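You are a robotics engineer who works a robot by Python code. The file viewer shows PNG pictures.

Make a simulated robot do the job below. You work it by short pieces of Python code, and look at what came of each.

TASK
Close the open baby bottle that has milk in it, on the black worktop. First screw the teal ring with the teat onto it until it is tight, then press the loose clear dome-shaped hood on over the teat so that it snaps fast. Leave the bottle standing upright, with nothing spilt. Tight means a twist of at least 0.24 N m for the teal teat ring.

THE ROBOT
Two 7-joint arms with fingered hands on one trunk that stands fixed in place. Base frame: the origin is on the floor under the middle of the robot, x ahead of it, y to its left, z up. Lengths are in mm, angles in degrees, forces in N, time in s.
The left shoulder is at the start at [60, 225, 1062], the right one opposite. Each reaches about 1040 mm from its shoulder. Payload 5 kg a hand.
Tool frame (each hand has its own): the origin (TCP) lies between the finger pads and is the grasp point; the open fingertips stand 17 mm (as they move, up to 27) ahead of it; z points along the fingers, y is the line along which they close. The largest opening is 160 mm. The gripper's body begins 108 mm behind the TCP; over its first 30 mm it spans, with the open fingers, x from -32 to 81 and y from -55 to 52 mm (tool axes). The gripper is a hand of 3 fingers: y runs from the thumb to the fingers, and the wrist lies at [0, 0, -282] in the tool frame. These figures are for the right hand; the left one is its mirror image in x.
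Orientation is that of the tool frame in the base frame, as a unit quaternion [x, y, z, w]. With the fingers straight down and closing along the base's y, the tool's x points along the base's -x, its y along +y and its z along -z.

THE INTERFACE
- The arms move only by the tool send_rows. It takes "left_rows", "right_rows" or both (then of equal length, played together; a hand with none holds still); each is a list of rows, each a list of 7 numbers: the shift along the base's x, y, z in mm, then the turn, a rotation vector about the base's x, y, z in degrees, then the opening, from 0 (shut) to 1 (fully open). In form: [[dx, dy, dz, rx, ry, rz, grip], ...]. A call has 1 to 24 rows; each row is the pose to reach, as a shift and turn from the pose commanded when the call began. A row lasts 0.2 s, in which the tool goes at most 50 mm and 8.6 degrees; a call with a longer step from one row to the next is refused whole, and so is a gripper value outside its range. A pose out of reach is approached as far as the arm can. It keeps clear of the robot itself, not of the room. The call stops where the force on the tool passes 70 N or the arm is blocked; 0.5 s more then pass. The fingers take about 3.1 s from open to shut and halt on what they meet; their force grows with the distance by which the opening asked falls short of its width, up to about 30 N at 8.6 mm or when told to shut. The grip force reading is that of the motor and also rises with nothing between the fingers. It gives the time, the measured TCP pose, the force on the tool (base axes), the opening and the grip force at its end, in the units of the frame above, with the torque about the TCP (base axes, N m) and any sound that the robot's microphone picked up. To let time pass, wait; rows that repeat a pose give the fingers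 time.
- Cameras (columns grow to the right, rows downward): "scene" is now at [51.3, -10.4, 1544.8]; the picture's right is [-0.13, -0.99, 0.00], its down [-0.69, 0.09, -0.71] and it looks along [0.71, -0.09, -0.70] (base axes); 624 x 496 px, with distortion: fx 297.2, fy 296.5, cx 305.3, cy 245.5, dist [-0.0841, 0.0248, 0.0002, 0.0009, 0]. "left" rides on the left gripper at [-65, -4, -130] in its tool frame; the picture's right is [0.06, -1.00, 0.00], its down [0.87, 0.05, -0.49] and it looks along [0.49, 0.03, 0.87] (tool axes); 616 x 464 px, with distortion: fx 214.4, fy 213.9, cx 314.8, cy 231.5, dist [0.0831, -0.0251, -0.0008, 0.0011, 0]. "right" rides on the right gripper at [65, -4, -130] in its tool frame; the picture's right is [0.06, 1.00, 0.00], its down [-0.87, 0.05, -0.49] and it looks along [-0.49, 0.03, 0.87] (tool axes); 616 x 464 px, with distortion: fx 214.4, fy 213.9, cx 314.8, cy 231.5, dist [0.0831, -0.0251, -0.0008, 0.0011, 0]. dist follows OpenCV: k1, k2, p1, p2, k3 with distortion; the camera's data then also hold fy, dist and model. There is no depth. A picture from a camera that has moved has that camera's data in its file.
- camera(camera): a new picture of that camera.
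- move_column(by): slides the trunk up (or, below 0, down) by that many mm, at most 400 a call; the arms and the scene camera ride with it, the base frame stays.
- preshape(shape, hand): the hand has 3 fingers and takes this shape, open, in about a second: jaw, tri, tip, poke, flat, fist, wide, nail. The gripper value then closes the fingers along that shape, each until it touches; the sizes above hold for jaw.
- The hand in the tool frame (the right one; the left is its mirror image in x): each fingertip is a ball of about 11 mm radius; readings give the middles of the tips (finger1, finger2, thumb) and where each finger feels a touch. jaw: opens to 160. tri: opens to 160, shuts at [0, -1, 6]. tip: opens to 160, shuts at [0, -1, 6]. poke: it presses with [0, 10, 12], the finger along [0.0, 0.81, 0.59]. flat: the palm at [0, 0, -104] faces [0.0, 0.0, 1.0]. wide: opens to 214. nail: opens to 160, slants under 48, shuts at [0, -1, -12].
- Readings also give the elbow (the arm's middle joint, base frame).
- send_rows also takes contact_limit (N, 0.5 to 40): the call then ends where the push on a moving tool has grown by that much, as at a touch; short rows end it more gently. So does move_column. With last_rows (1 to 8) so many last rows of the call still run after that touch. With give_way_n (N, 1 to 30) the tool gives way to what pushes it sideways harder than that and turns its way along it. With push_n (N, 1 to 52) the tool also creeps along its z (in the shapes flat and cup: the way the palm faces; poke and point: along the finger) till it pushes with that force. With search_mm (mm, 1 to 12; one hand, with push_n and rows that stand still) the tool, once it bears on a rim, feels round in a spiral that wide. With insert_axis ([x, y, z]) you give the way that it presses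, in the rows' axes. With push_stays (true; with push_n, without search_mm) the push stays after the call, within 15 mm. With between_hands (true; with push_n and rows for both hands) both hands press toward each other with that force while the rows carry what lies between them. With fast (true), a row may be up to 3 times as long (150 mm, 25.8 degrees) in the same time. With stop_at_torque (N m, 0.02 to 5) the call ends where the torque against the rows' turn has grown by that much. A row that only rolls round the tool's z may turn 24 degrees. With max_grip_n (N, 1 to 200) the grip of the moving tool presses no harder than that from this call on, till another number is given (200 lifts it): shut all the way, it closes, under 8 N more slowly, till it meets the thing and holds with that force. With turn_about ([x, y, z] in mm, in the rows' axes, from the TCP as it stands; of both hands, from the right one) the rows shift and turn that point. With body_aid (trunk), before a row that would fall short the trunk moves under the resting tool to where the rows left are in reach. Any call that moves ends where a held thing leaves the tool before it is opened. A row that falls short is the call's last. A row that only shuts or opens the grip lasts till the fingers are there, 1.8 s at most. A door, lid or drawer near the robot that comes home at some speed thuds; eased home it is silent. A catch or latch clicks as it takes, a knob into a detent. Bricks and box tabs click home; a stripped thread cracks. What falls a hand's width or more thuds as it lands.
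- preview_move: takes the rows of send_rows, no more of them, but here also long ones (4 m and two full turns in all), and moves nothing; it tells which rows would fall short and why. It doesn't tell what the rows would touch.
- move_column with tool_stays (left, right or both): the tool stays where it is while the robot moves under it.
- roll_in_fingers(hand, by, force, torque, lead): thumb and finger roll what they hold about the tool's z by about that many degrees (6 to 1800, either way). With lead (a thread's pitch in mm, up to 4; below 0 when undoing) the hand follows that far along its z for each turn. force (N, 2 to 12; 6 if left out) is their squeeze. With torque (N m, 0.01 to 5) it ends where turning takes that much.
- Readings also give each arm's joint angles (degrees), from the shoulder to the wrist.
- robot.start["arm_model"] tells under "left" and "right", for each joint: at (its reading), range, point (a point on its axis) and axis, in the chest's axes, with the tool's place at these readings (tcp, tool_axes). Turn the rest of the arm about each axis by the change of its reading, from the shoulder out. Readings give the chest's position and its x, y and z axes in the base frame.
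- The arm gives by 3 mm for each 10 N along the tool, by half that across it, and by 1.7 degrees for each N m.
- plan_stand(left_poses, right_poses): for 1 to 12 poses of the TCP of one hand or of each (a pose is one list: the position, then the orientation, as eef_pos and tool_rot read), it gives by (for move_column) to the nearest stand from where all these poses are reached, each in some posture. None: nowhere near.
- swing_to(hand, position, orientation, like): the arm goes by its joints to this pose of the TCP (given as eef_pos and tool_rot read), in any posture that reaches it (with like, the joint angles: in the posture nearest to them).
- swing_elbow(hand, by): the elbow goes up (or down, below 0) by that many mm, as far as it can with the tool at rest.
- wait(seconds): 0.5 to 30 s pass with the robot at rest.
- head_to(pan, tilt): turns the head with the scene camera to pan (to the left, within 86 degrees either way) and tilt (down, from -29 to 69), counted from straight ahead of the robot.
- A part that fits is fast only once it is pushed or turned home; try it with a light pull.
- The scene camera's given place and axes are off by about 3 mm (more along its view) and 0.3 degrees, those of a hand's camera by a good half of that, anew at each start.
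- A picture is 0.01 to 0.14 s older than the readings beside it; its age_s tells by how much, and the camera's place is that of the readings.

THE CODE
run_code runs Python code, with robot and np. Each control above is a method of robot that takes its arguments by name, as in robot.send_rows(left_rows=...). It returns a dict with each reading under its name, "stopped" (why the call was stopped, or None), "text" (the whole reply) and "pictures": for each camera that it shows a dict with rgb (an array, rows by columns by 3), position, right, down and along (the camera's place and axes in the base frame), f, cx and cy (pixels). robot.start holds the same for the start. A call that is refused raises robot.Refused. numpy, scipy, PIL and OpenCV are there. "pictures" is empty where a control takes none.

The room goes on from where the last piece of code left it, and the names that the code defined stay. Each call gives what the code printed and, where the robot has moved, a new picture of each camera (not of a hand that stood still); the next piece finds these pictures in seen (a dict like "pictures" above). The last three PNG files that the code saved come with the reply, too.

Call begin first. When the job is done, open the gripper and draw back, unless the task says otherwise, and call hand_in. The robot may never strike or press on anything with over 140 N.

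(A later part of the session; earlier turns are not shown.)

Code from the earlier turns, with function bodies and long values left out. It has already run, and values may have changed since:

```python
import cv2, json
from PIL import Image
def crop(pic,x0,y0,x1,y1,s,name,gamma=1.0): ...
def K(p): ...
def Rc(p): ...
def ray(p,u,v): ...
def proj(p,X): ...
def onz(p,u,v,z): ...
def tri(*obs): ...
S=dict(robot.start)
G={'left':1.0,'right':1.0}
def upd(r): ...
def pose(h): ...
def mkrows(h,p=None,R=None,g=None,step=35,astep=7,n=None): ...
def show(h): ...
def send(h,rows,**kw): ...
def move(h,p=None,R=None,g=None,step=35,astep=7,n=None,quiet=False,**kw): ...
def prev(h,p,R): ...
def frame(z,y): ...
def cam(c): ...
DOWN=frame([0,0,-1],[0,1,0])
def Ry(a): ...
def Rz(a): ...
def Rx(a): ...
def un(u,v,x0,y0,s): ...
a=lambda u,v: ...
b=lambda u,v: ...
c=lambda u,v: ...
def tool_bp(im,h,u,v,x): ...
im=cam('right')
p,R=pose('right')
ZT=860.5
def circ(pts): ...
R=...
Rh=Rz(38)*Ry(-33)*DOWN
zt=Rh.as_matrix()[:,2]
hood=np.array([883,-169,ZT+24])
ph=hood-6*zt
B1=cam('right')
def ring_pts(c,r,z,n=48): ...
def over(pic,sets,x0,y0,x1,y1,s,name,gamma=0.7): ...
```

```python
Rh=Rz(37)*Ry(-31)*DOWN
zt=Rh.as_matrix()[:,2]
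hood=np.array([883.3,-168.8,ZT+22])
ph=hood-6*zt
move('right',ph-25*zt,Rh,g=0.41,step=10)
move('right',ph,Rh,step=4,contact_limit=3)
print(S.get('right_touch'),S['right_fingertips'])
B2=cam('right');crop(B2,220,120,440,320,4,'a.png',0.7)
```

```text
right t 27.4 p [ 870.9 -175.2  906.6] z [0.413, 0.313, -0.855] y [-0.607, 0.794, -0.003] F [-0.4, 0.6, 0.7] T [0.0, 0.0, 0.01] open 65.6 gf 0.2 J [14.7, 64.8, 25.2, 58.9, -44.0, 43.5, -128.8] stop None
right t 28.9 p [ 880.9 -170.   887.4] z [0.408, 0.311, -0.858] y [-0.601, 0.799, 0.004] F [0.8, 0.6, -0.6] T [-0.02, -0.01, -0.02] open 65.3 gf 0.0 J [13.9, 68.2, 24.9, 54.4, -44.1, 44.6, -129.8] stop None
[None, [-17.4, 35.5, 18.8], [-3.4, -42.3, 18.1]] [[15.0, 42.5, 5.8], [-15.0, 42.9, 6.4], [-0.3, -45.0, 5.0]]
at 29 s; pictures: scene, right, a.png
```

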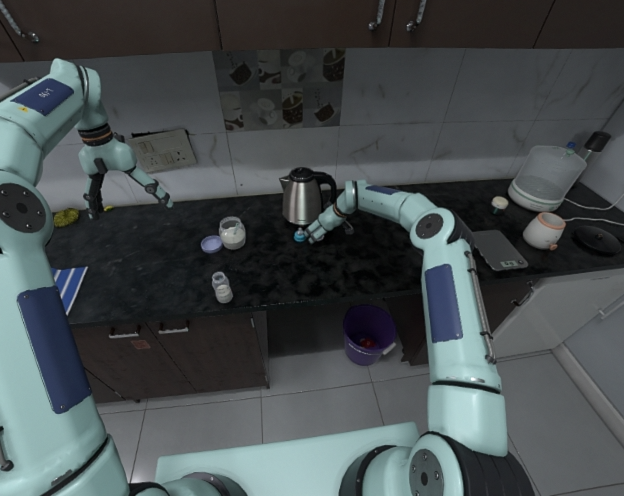

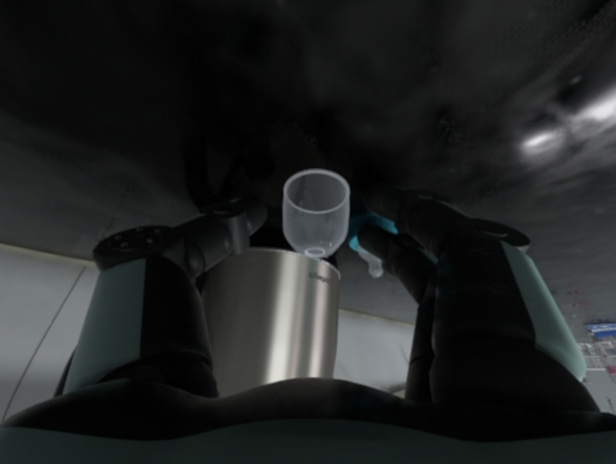

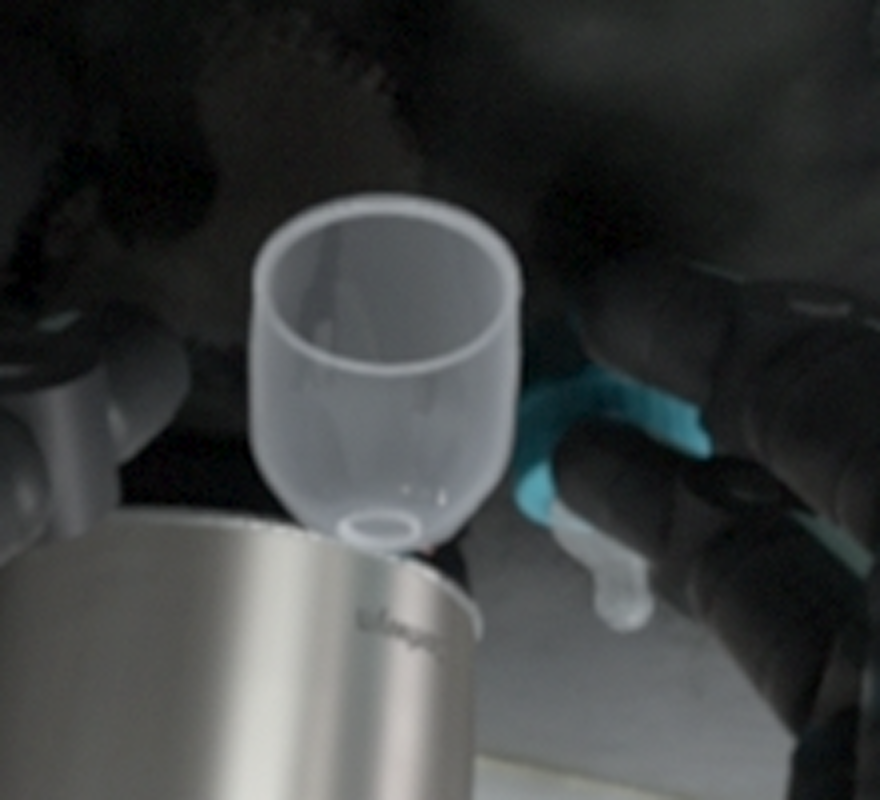

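```python
def upd(r):
    for k in ('left_touch','right_touch'): S.pop(k,None)
    for k,v in r.items():
        if k!='pictures': S[k]=v
    return r
def extra(h):
    print('   tips',S[h+'_fingertips'],'touch',S.get(h+'_touch'))
    for l in S['text'].split('\n'):
        if any(w in l for w in ('sound','click','heard','allow','thud')): print('   ',l)
send('right',[[0,0,0,0,0,0,0]]*3,max_grip_n=6);show('right');extra('right')
B3=cam('right');crop(B3,220,120,440,320,4,'a.png',0.7)
pg,Rg=pose('right')
move('right',pg+[-4,-4,20],step=5);extra('right')
B4=cam('right');crop(B4,220,120,440,320,4,'b.png',0.7)
```

```text
right t 30.6 p [ 880.1 -172.3  887.8] z [0.408, 0.311, -0.858] y [-0.601, 0.799, 0.004] F [0.1, 0.0, 0.1] T [0.01, -0.01, 0.04] open 38.2 gf 6.1 J [13.9, 68.2, 24.9, 54.5, -44.1, 44.6, -129.8] stop None
   tips [[15.0, 30.2, 7.5], [-14.9, 30.4, 7.2], [0.0, -31.1, 5.1]] touch [[11.3, 22.4, 7.4], [-9.5, 23.1, 7.6], [-0.7, -21.0, 5.7]]
    right joints allow a turn about the tool's z of: [350.0, -50.0]
right t 31.9 p [ 876.9 -173.   908.7] z [0.408, 0.311, -0.858] y [-0.601, 0.799, 0.004] F [-1.1, -0.7, -0.4] T [0.0, -0.02, 0.01] open 37.8 gf 5.9 J [13.9, 65.7, 25.0, 56.4, -43.9, 45.3, -129.3] stop None
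   tips [[15.0, 30.2, 7.5], [-15.1, 29.9, 7.8], [0.0, -31.1, 5.1]] touch [[13.6, 21.9, 8.0], [-10.1, 22.3, 9.1], [-0.2, -20.8, 5.7]]
    right joints allow a turn about the tool's z of: [350.0, -50.0]
at 32 s; pictures: scene, right, a.png, b.png
```

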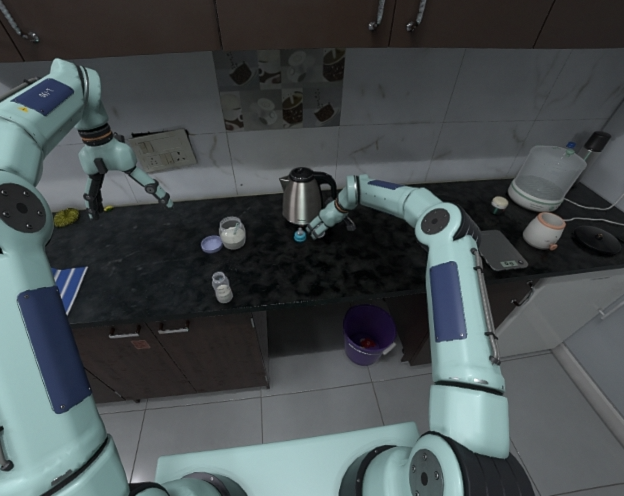

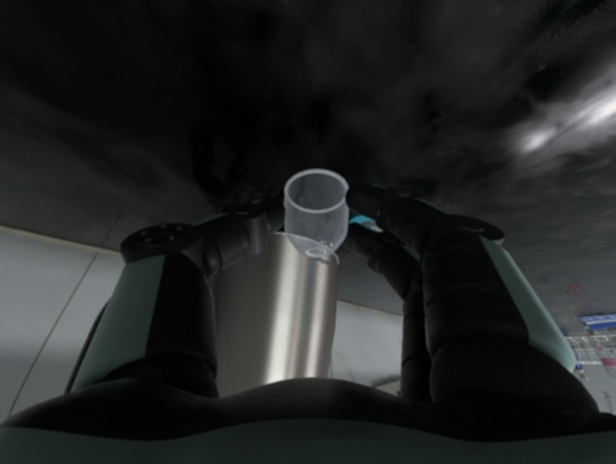

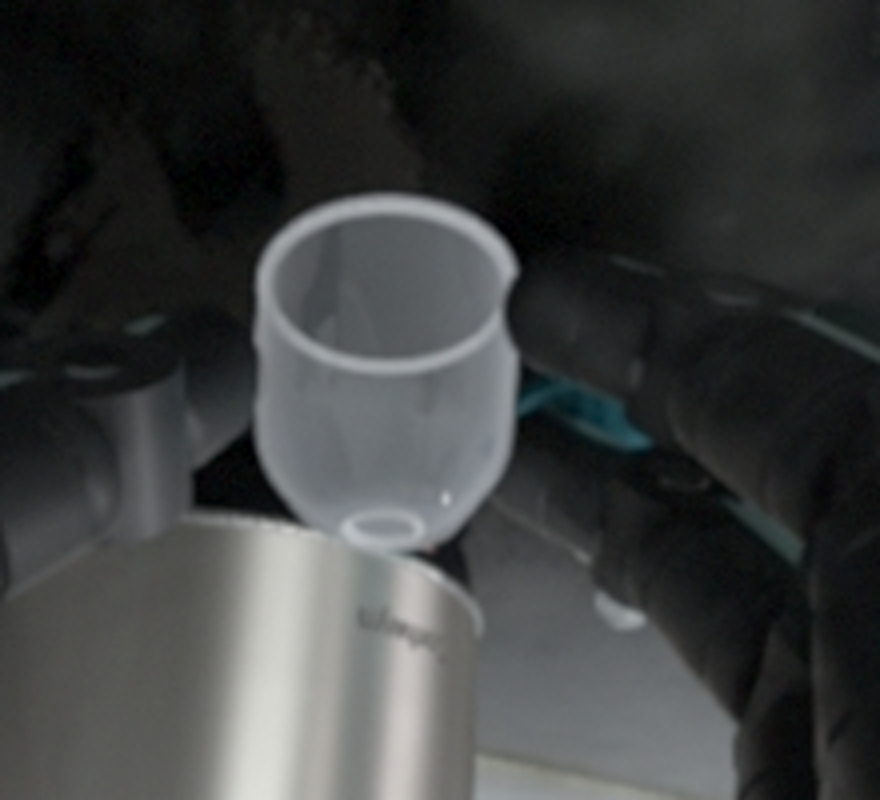

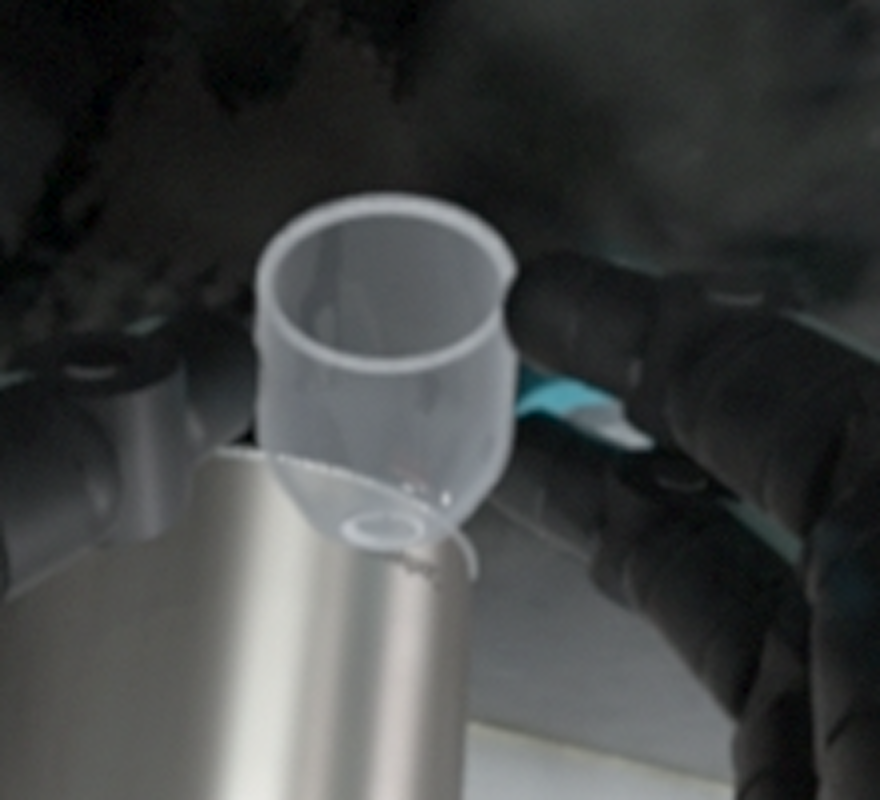

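```python
print(robot.plan_stand(left_poses=[[712,-50,885,*DOWN.as_quat()],[712,-50,1000,*DOWN.as_quat()],[735,55,880,*DOWN.as_quat()],[735,55,1020,*DOWN.as_quat()],[645,174,1020,*DOWN.as_quat()]])['text'])
move('right',[820,-190,950],Rg,step=15)
move('right',[708,-52,930],Rg,step=20)
move('right',[708,-52,pg[2]+8],Rg,step=8)
move('right',[708,-52,pg[2]-4],Rg,step=1.5,contact_limit=1.5);extra('right')
```

```text
by: 0.0
right t 33.8 p [ 818.4 -190.1  949.2] z [0.408, 0.311, -0.858] y [-0.601, 0.799, 0.004] F [-0.3, 0.0, 0.1] T [-0.06, -0.05, 0.02] open 21.4 gf 0.1 J [17.5, 53.4, 24.9, 75.2, -42.9, 38.5, -122.9] stop stopped in row 5 (right hand): the held thing left the tool; the commanded pose is now the measured one
right t 36.1 p [707.7 -50.8 928.7] z [0.409, 0.309, -0.859] y [-0.599, 0.801, 0.002] F [0.4, 0.8, -0.7] T [0.01, -0.01, 0.01] open 0.1 gf 6.3 J [-4.2, 45.7, 6.3, 101.6, -45.4, 13.7, -87.2] stop None
right t 37.6 p [708.4 -53.8 896.1] z [0.408, 0.311, -0.858] y [-0.601, 0.799, 0.004] F [-0.6, 0.3, -0.2] T [-0.02, 0.05, 0.03] open 0.1 gf 5.9 J [-4.9, 48.8, 3.6, 101.3, -45.7, 9.6, -85.1] stop None
right t 39.6 p [707.6 -50.7 887. ] z [0.408, 0.311, -0.858] y [-0.601, 0.799, 0.004] F [-0.8, 0.8, 0.7] T [0.02, 0.04, 0.03] open 0.1 gf 6.0 J [-5.7, 49.9, 2.3, 101.2, -45.6, 8.0, -84.0] stop None
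   tips [[15.7, 6.4, 6.0], [-15.0, 7.3, 6.3], [0.1, -6.6, 4.0]] touch [[14.6, 2.3, 12.0], None, None]
    right joints allow a turn about the tool's z of: [360.0, -110.0]
at 40 s; pictures: scene, right
```

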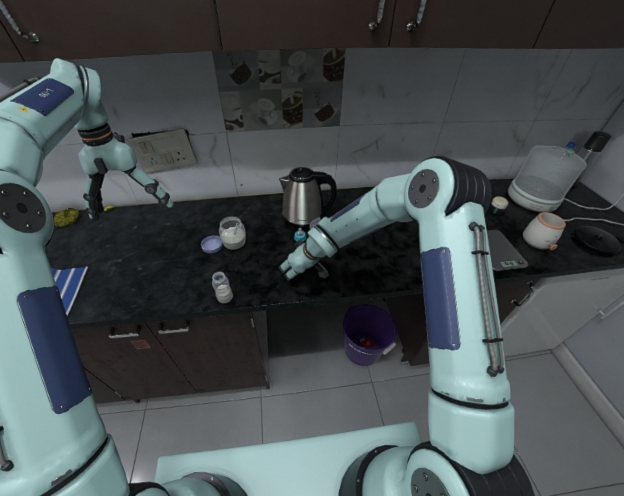

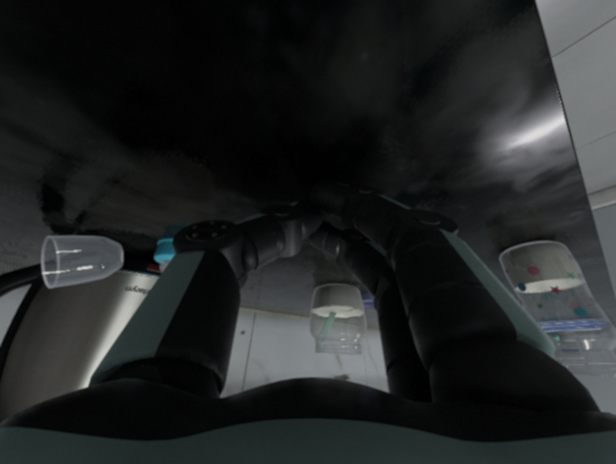

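```python
C0=seen['right']
def move(h,p=None,R=None,g=None,step=35,astep=7,n=None,quiet=False,ok=False,**kw):
    while True:
        rows=mkrows(h,p,R,g,step,astep,n)
        r=send(h,rows[:24],**kw)
        if len(rows)<=24 or r['stopped']: break
    if not quiet or r['stopped']: show(h)
    if r['stopped'] and not ok: raise RuntimeError(r['stopped'])
    return r
move('right',[700,-70,960],Rg,step=20)
move('right',[730,-150,980],DOWN,g=0.7)
C1=cam('right');crop(C1,180,170,420,350,4,'a.png',0.7)
crop(C0,20,200,220,330,5,'b.png',0.7)
```

```text
right t 40.9 p [703.1 -70.  956.9] z [0.409, 0.31, -0.859] y [-0.602, 0.798, 0.001] F [-0.1, 0.0, 0.7] T [0.02, 0.03, 0.02] open 0.1 gf 6.0 J [-0.5, 41.9, 10.5, 102.8, -45.8, 17.6, -90.6] stop None
right t 42.8 p [ 727.7 -151.   981.4] z [-0.002, -0.002, -1.0] y [0.004, 1.0, -0.002] F [0.4, 0.1, -0.4] T [0.02, 0.01, 0.02] open 110.1 gf 0.1 J [-8.6, 54.1, 0.3, 64.5, -44.0, 78.3, -93.4] stop None
at 43 s; pictures: scene, right, a.png, b.png
```

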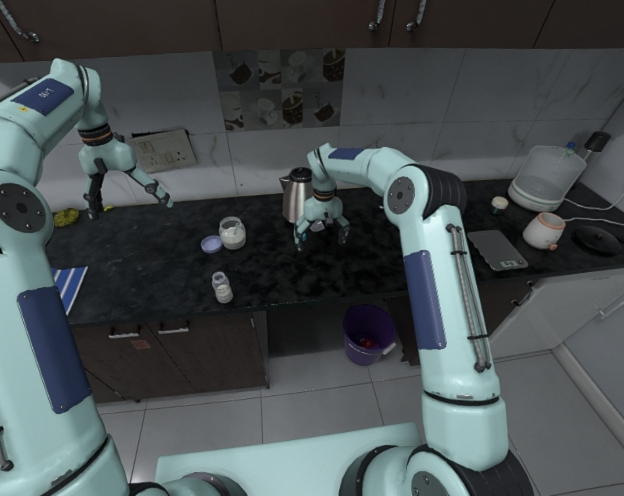

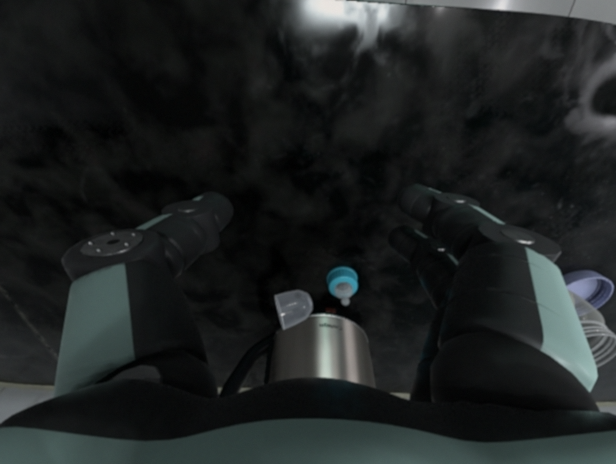

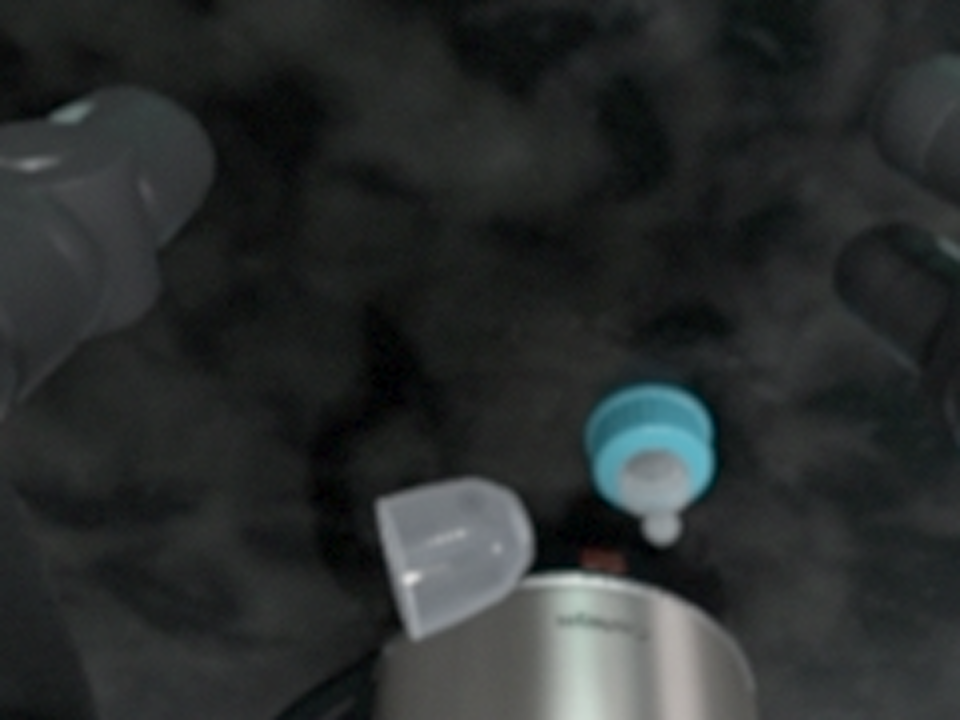

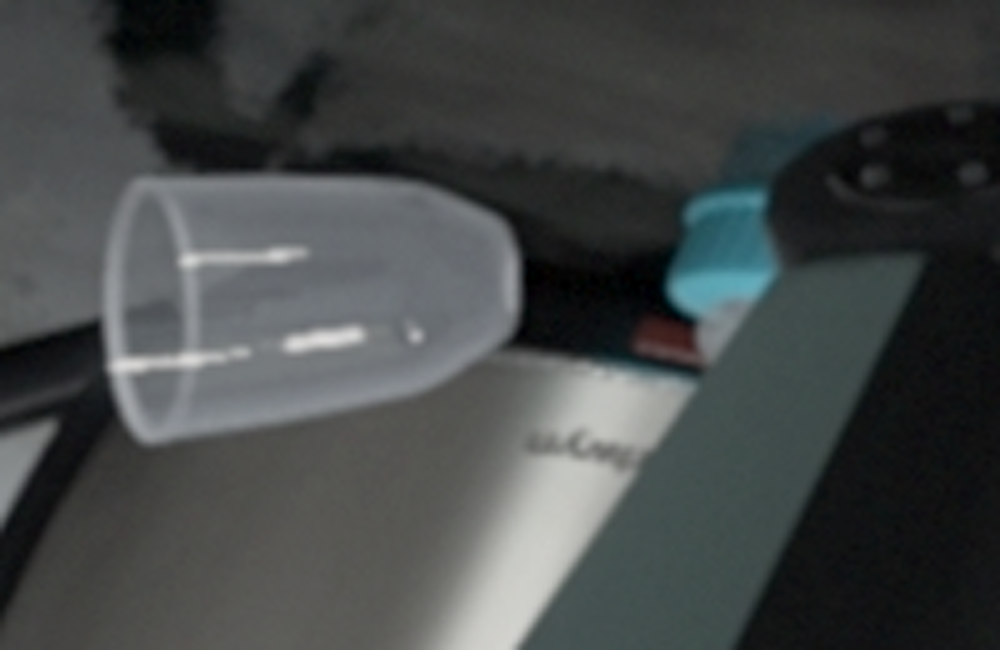

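```python
upd(robot.wait(seconds=2))
C2=cam('right');crop(C2,260,255,380,345,8,'a.png',0.7)
move('right',[800,-175,960],Ry(-15)*DOWN,g=0.7)
C3=cam('right');crop(C3,250,180,410,300,6,'b.png',0.7)
```

```text
right t 45.8 p [ 800.9 -174.6  958.7] z [0.256, -0.0, -0.967] y [0.002, 1.0, 0.0] F [0.4, 0.9, -0.5] T [-0.06, -0.06, -0.01] open 110.1 gf 0.0 J [-5.9, 54.8, 0.3, 66.9, -43.8, 56.6, -84.4] stop None
at 46 s; pictures: scene, right, a.png, b.png
```

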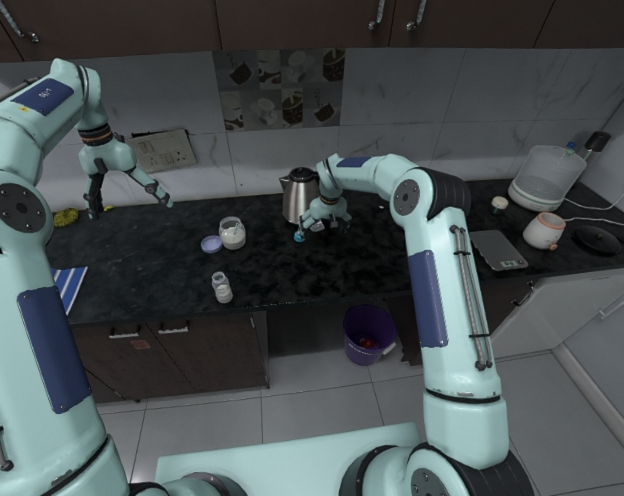

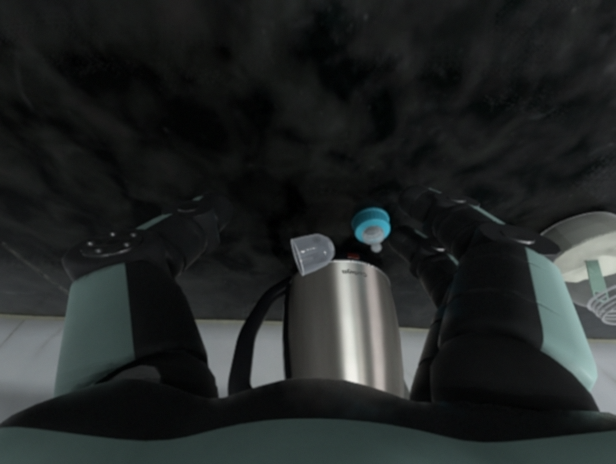

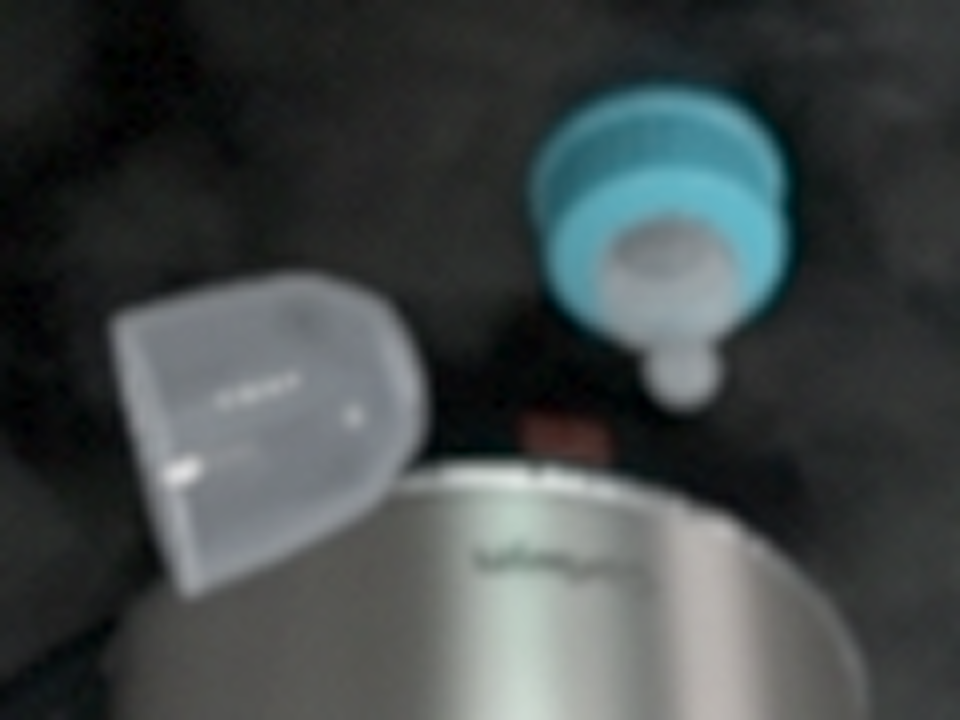

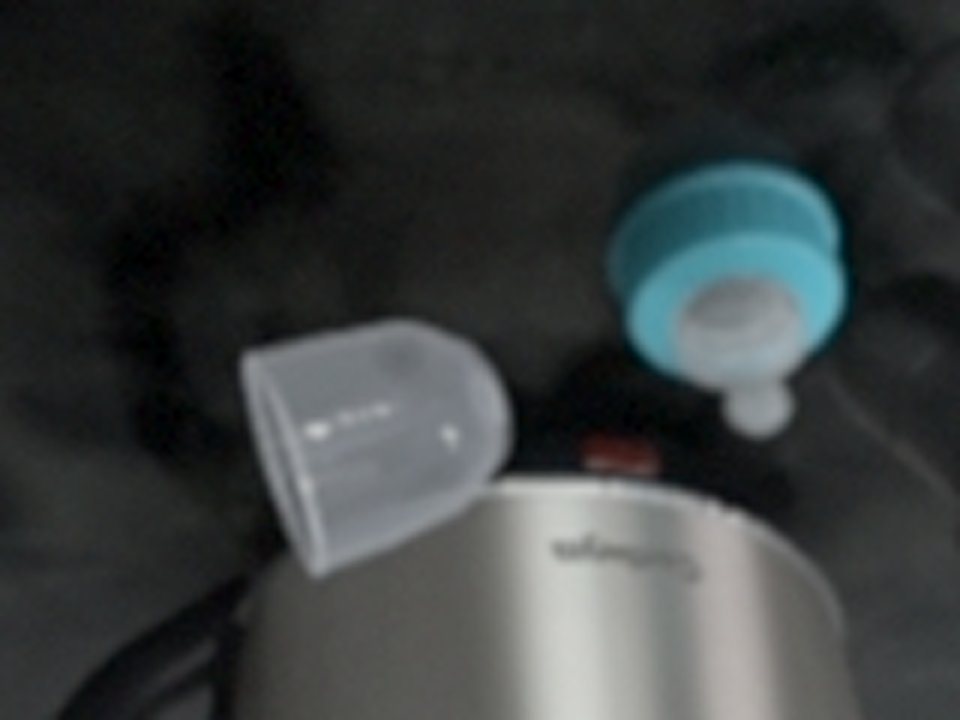

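```python
a=lambda u,v:(C2,*un(u,v,260,255,8)); b=lambda u,v:(C3,*un(u,v,250,180,6)); c=lambda u,v:(C0,*un(u,v,20,200,5))
print('mouth ctr',tri(a(155,458),b(285,466),c(148,310)))
print('dome tip',tri(a(420,385),b(505,405),c(515,283)))
print('red',tri(a(567,437),b(620,455),c(675,340)))
print('teat',tri(a(683,372),b(759,405),(B1,*un(692,548,220,120,5)),(B2,*un(625,603,220,120,4))))
# kettle lower rim
pts=[(C3,*un(u,v,250,180,6)) for u,v in ((500,478),(600,480),(700,505),(780,550),(835,620))]+[(B1,*un(u,v,220,120,5)) for u,v in ((240,460),(350,468),(450,495),(530,540),(570,600))]+[(C0,*un(u,v,20,200,5)) for u,v in ((500,347),(600,360),(690,378))]
for z in (875,880,885,890):
    X=np.array([onz(*p,z) for p in pts]);cc,d=circ(X);print(z,cc,d,np.std(np.linalg.norm(X[:,:2]-cc,axis=1)))
sc=seen['scene'];crop(sc,260,150,370,260,8,'a.png',0.6)
crop(C3,200,230,420,400,4,'b.png',0.5)
```

```text
mouth ctr (array([ 926.4, -192.5,  891. ]), [np.float64(1.11082956286557), np.float64(1.5986310395300956), np.float64(1.1214577569063213)])
dome tip (array([ 922.7, -144.5,  873.7]), [np.float64(1.907599656475218), np.float64(2.455224027146082), np.float64(2.6132542469737574)])
red (array([ 935.3, -114.8,  875.2]), [np.float64(0.6303044575413769), np.float64(0.9837603357672392), np.float64(1.0916291451678182)])
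teat (array([ 884.7, -101.2,  904.6]), [np.float64(0.9246586460230151), np.float64(1.5406609701124279), np.float64(1.0963772119935233), np.float64(0.5699336397955059)])
875 [1006.6 -112.6] 121.6 9.308306036023257
880 [1017.8 -121.8] 155.2 3.159099618626168
885 [1004.5 -126.2] 149.5 2.352200474072046
890 [ 974.8 -125.7] 118.0 8.086144223107937
at 46 s; pictures: a.png, b.png
```

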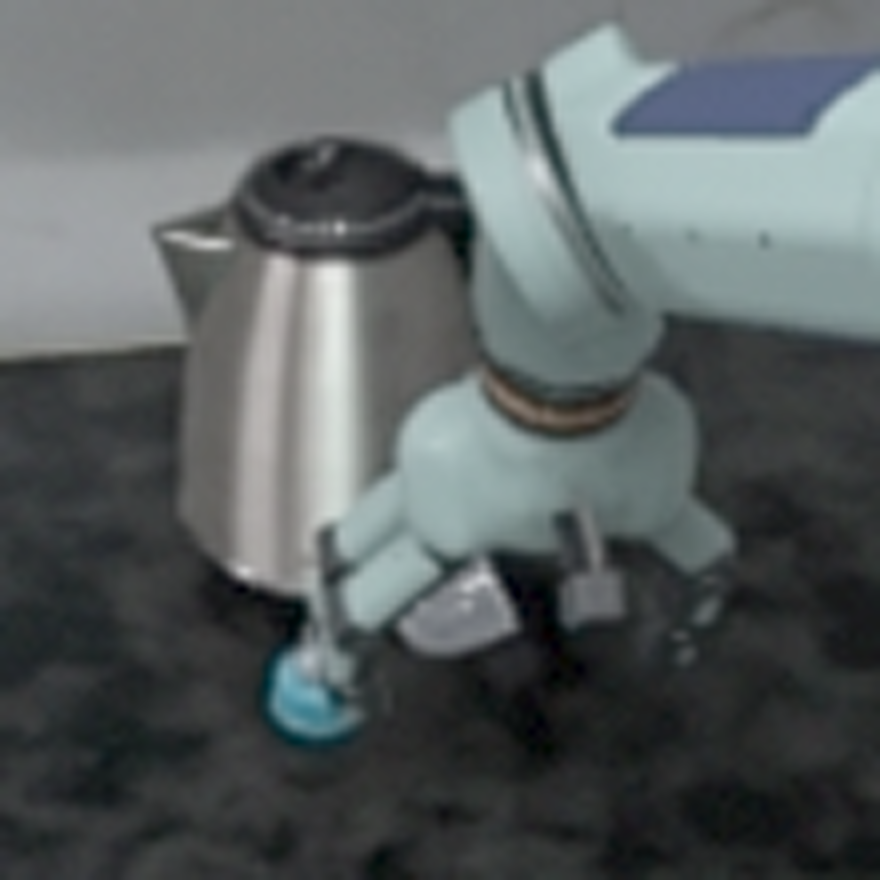

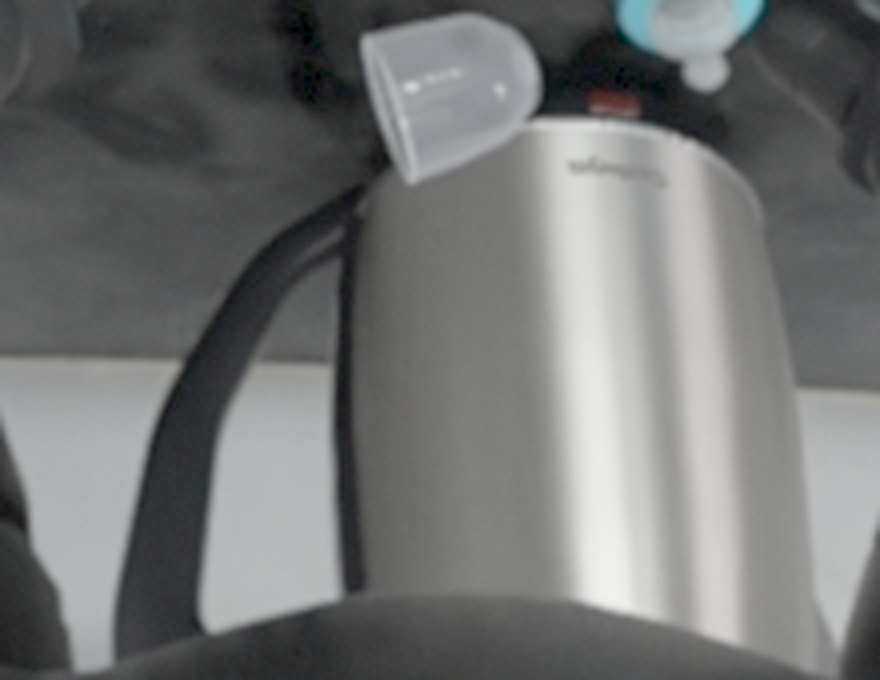

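```python
Rr=Rx(4)*Ry(-26)*DOWN
tips=np.array([[15,29,6.5],[-15,29,6.5],[0,-32,5.5]])
off=Rr.apply(tips);print(off)
cen=Rr.apply([2,0,6])
pr=np.array([885-cen[0],-101.3-cen[1],ZT+13.2-off[:,2].min()]);print(pr,pr+off)
zt=Rr.as_matrix()[:,2]
move('right',[830,-110,965],Rr,g=0.39)
prev('right',pr,Rr)
move('right',pr+[-15,0,45],Rr,step=15)
D1=cam('right')
over(D1,[ring_pts((885,-101.3),23,ZT),ring_pts((885,-101.3),21,ZT+19)],220,120,440,300,5,'a.png')
```

```text
[[-10.6  29.8 -10.4]
 [ 16.3  28.9   2.8]
 [  2.4 -31.6  -7.2]]
[ 884.2 -101.7  884.1] [[ 873.5  -71.9  873.7]
 [ 900.5  -72.9  886.8]
 [ 886.6 -133.3  876.9]]
right t 46.9 p [ 828.7 -112.7  964.9] z [0.442, 0.066, -0.894] y [-0.006, 0.997, 0.07] F [-0.2, -0.2, 0.8] T [0.0, -0.03, 0.0] open 69.0 gf 0.2 J [-9.9, 54.2, -0.8, 73.1, -43.8, 38.1, -68.7] stop None
every row is in reach
right fingertips at the last pose, as now bent (base frame): [[874.0, -56.0, 876.0], [900.0, -57.0, 890.0], [886.0, -147.0, 877.0]]
right t 48.2 p [ 868.5 -101.2  929.9] z [0.439, 0.062, -0.896] y [0.002, 0.998, 0.07] F [0.4, -0.4, 0.4] T [-0.02, -0.02, -0.01] open 62.4 gf 0.1 J [-8.6, 63.6, 0.4, 59.7, -43.4, 42.4, -72.9] stop None
at 48 s; pictures: scene, right, a.png
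```

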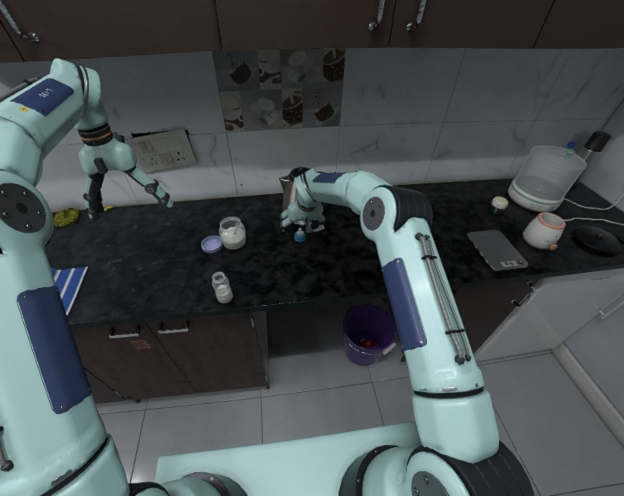

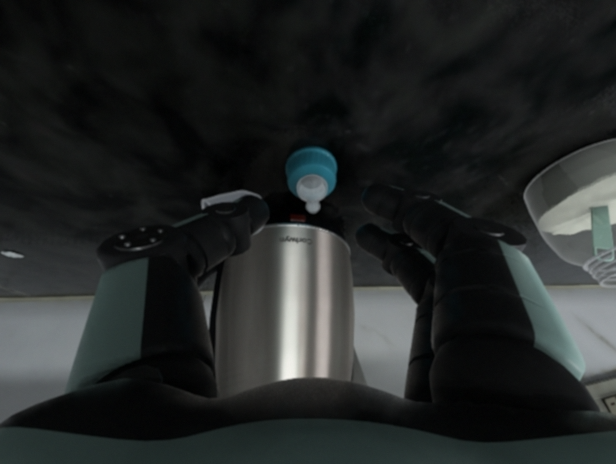

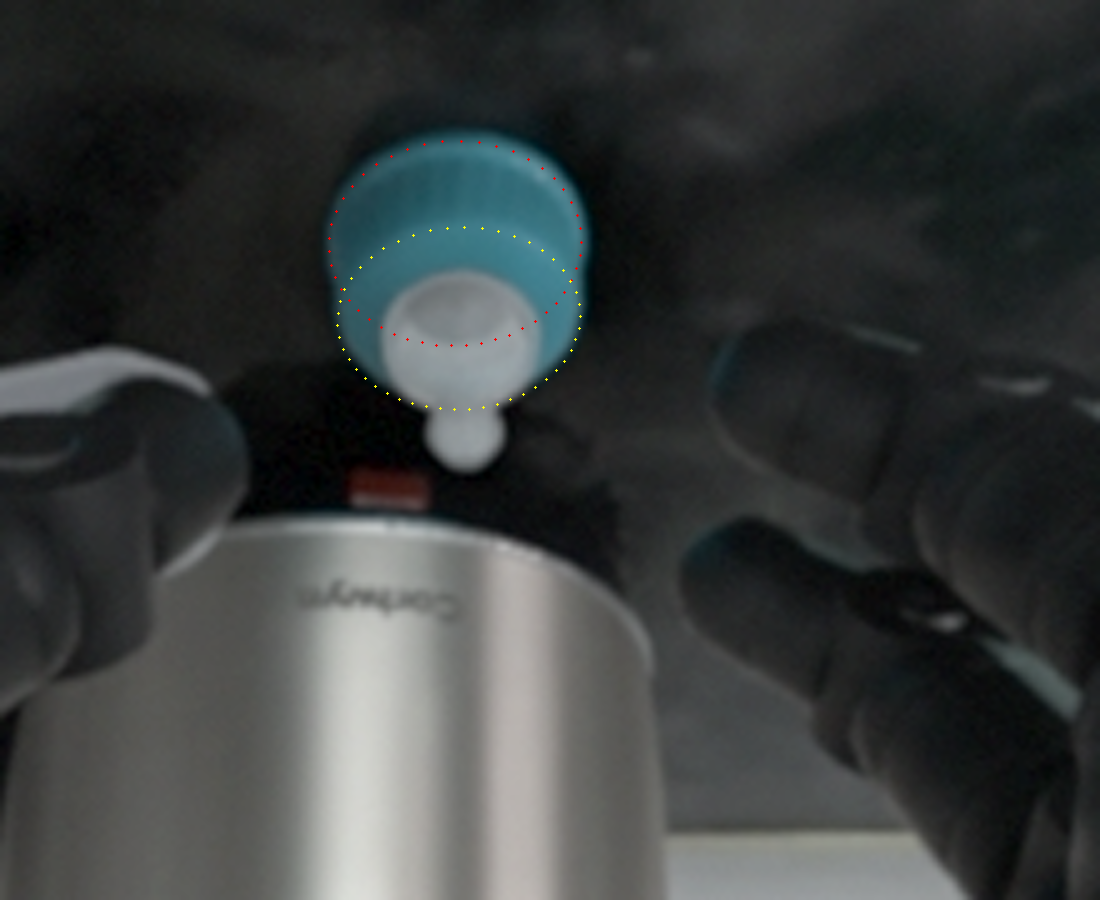

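```python
def move(h,p=None,R=None,g=None,step=35,astep=7,n=None,quiet=False,ok=False,hold=2,**kw):
    while True:
        rows=mkrows(h,p,R,g,step,astep,n)
        last=len(rows)<=24-hold
        rows=rows[:24-hold]; rows=rows+[rows[-1]]*hold
        r=send(h,rows,**kw)
        if last or r['stopped']: break
    if not quiet or r['stopped']: show(h)
    if r['stopped'] and not ok: raise RuntimeError(r['stopped'])
    return r
pr[0]-=0.7
move('right',pr+[-3,0,14],Rr,step=10,g=0.37)
move('right',pr,Rr,step=3,contact_limit=3)
D2=cam('right');crop(D2,220,120,440,320,4,'a.png',0.6)
send('right',[[0,0,0,0,0,0,0]]*3,max_grip_n=3.5);show('right');extra('right')
D3=cam('right');crop(D3,220,120,440,320,4,'b.png',0.6)
```

```text
right t 49.6 p [881.9 -99.1 897.8] z [0.439, 0.06, -0.897] y [0.005, 0.998, 0.069] F [-0.3, -1.3, 0.3] T [0.0, 0.04, 0.02] open 59.6 gf 0.0 J [-7.7, 68.2, 0.7, 54.9, -43.2, 42.1, -73.8] stop None
right t 51.2 p [ 881.7 -101.7  885.4] z [0.438, 0.066, -0.896] y [-0.008, 0.998, 0.07] F [0.2, -0.9, 0.2] T [0.02, -0.03, 0.02] open 59.6 gf 0.1 J [-6.8, 69.1, 0.9, 55.1, -43.2, 40.7, -74.1] stop None
right t 53.1 p [ 881.8 -101.8  885.7] z [0.438, 0.068, -0.896] y [-0.008, 0.997, 0.072] F [0.8, 0.2, 0.0] T [0.01, -0.01, 0.02] open 32.8 gf 3.1 J [-6.8, 69.0, 0.9, 55.1, -43.2, 40.7, -74.1] stop None
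   tips [[15.4, 29.0, 5.8], [-14.4, 22.6, 6.0], [0.5, -28.3, 4.7]] touch [[12.1, 20.7, 6.7], [-10.3, 18.9, 11.8], [1.0, -17.5, 4.6]]
    right joints allow a turn about the tool's z of: [300.0, -100.0]
at 53 s; pictures: scene, right, a.png, b.png
```

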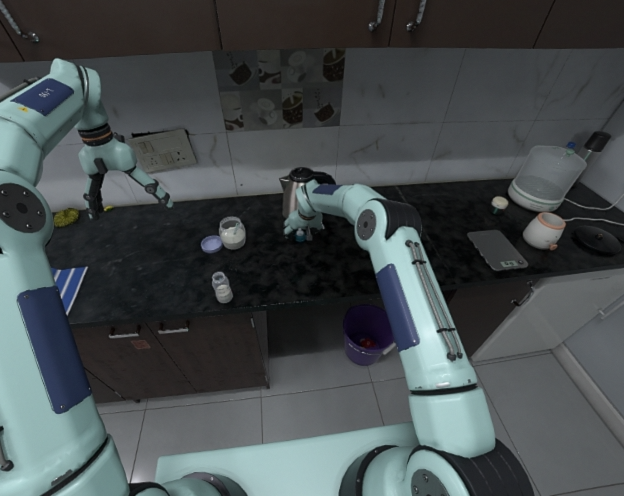

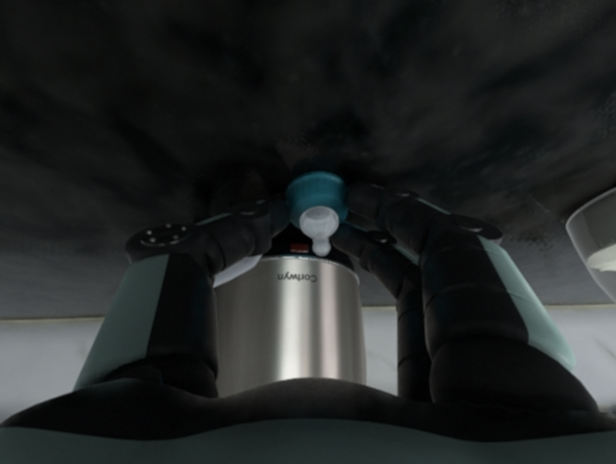

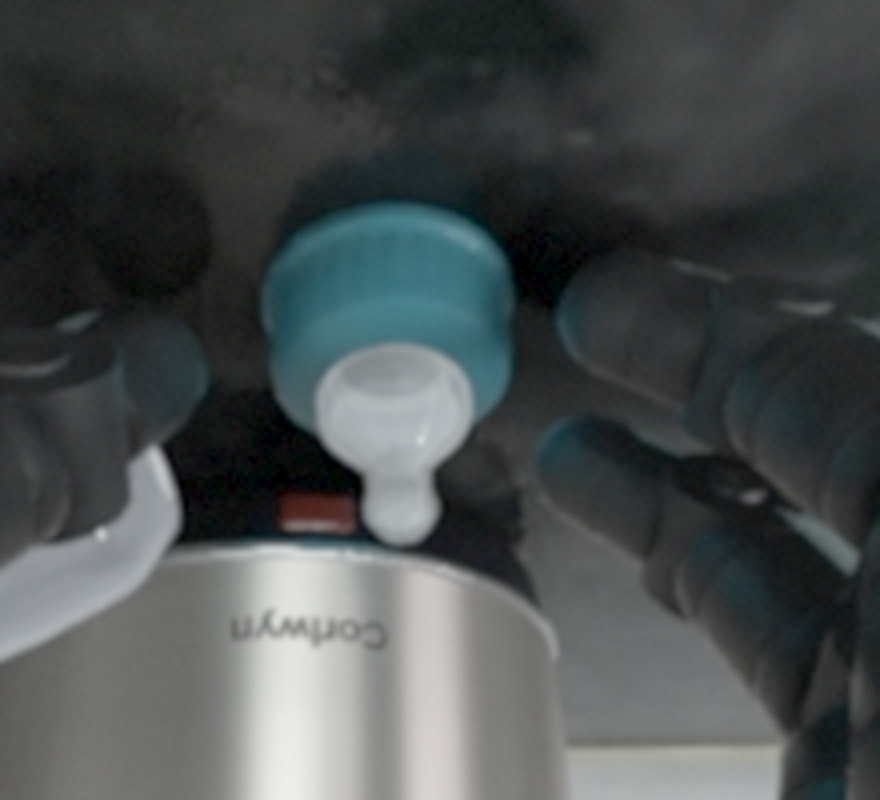

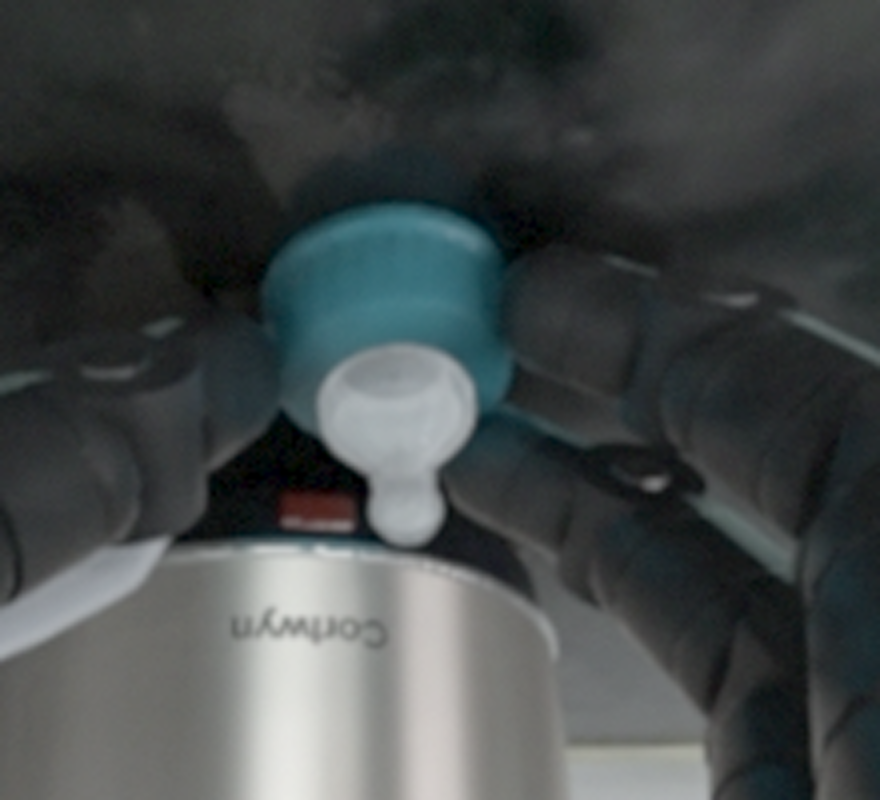

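```python
pg,Rg=pose('right')
move('right',pg+[-45,10,0.8],Rg,step=5);extra('right')
D4=cam('right');crop(D4,220,120,440,320,4,'a.png',0.6)
```

```text
right t 55.7 p [837.7 -93.2 885.8] z [0.438, 0.066, -0.896] y [-0.008, 0.998, 0.07] F [0.0, -0.6, 0.3] T [0.03, 0.01, 0.0] open 31.9 gf 3.2 J [-10.1, 62.8, -2.9, 69.8, -43.8, 32.0, -63.9] stop None
   tips [[14.8, 30.0, 5.8], [-14.4, 22.6, 6.0], [0.5, -28.3, 4.7]] touch [[11.9, 21.1, 7.7], [-10.3, 17.0, 12.0], [1.2, -17.0, 5.0]]
    right joints allow a turn about the tool's z of: [310.0, -120.0]
at 56 s; pictures: scene, right, a.png
```

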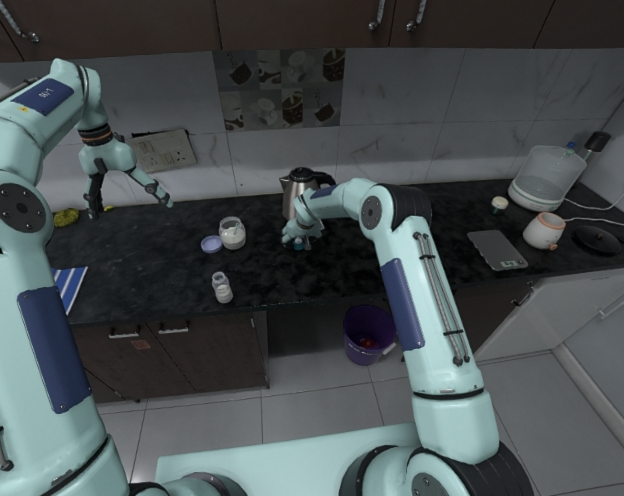

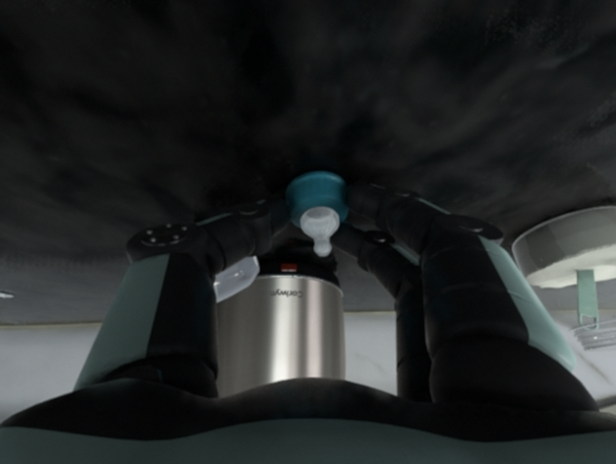

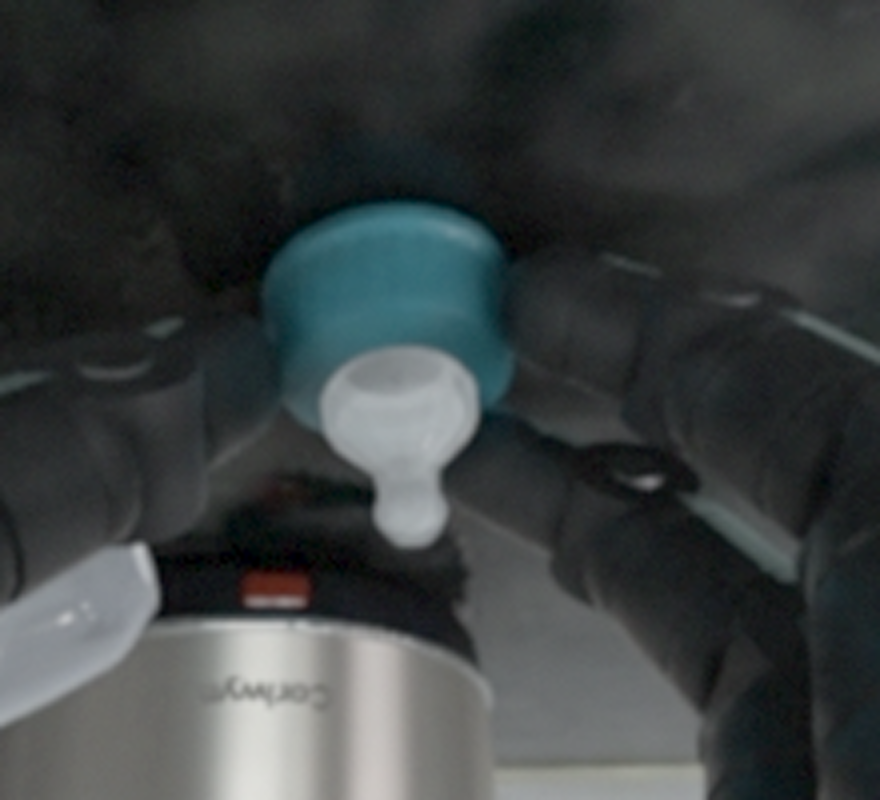

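```python
prev('right',[728,35,886],Rg)
move('right',[785,-30,886],Rg,step=6);extra('right')
move('right',[728,35,886],Rg,step=6);extra('right')
D5=cam('right');crop(D5,220,120,440,320,4,'a.png',0.6)
```

```text
every row is in reach
right fingertips at the last pose, as now bent (base frame): [[717.0, 66.0, 876.0], [744.0, 59.0, 889.0], [730.0, 8.0, 879.0]]
right t 59.0 p [784.1 -29.2 885.7] z [0.438, 0.068, -0.896] y [-0.008, 0.997, 0.072] F [0.4, 0.3, 1.1] T [0.01, -0.04, 0.0] open 30.4 gf 2.9 J [-20.5, 60.5, -9.5, 80.9, -44.4, 25.1, -49.6] stop None
   tips [[15.0, 29.4, 6.4], [-14.6, 22.4, 6.0], [0.5, -28.3, 4.7]] touch [[11.6, 21.1, 7.2], [-10.4, 18.0, 11.7], [0.6, -18.7, 6.5]]
    right joints allow a turn about the tool's z of: [310.0, -130.0]
right t 62.5 p [729.6  34.8 883.9] z [0.438, 0.068, -0.896] y [-0.006, 0.997, 0.072] F [0.2, -0.1, 2.6] T [0.02, -0.02, -0.03] open 30.4 gf 3.2 J [-32.1, 60.5, -15.5, 88.3, -43.9, 20.7, -37.2] stop None
   tips [[15.0, 29.4, 6.4], [-14.6, 22.4, 6.0], [0.5, -28.3, 4.7]] touch [[11.8, 20.6, 7.0], [-9.8, 18.2, 11.5], [0.7, -17.6, 6.4]]
    right joints allow a turn about the tool's z of: [300.0, -150.0]
at 63 s; pictures: scene, right, a.png
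```

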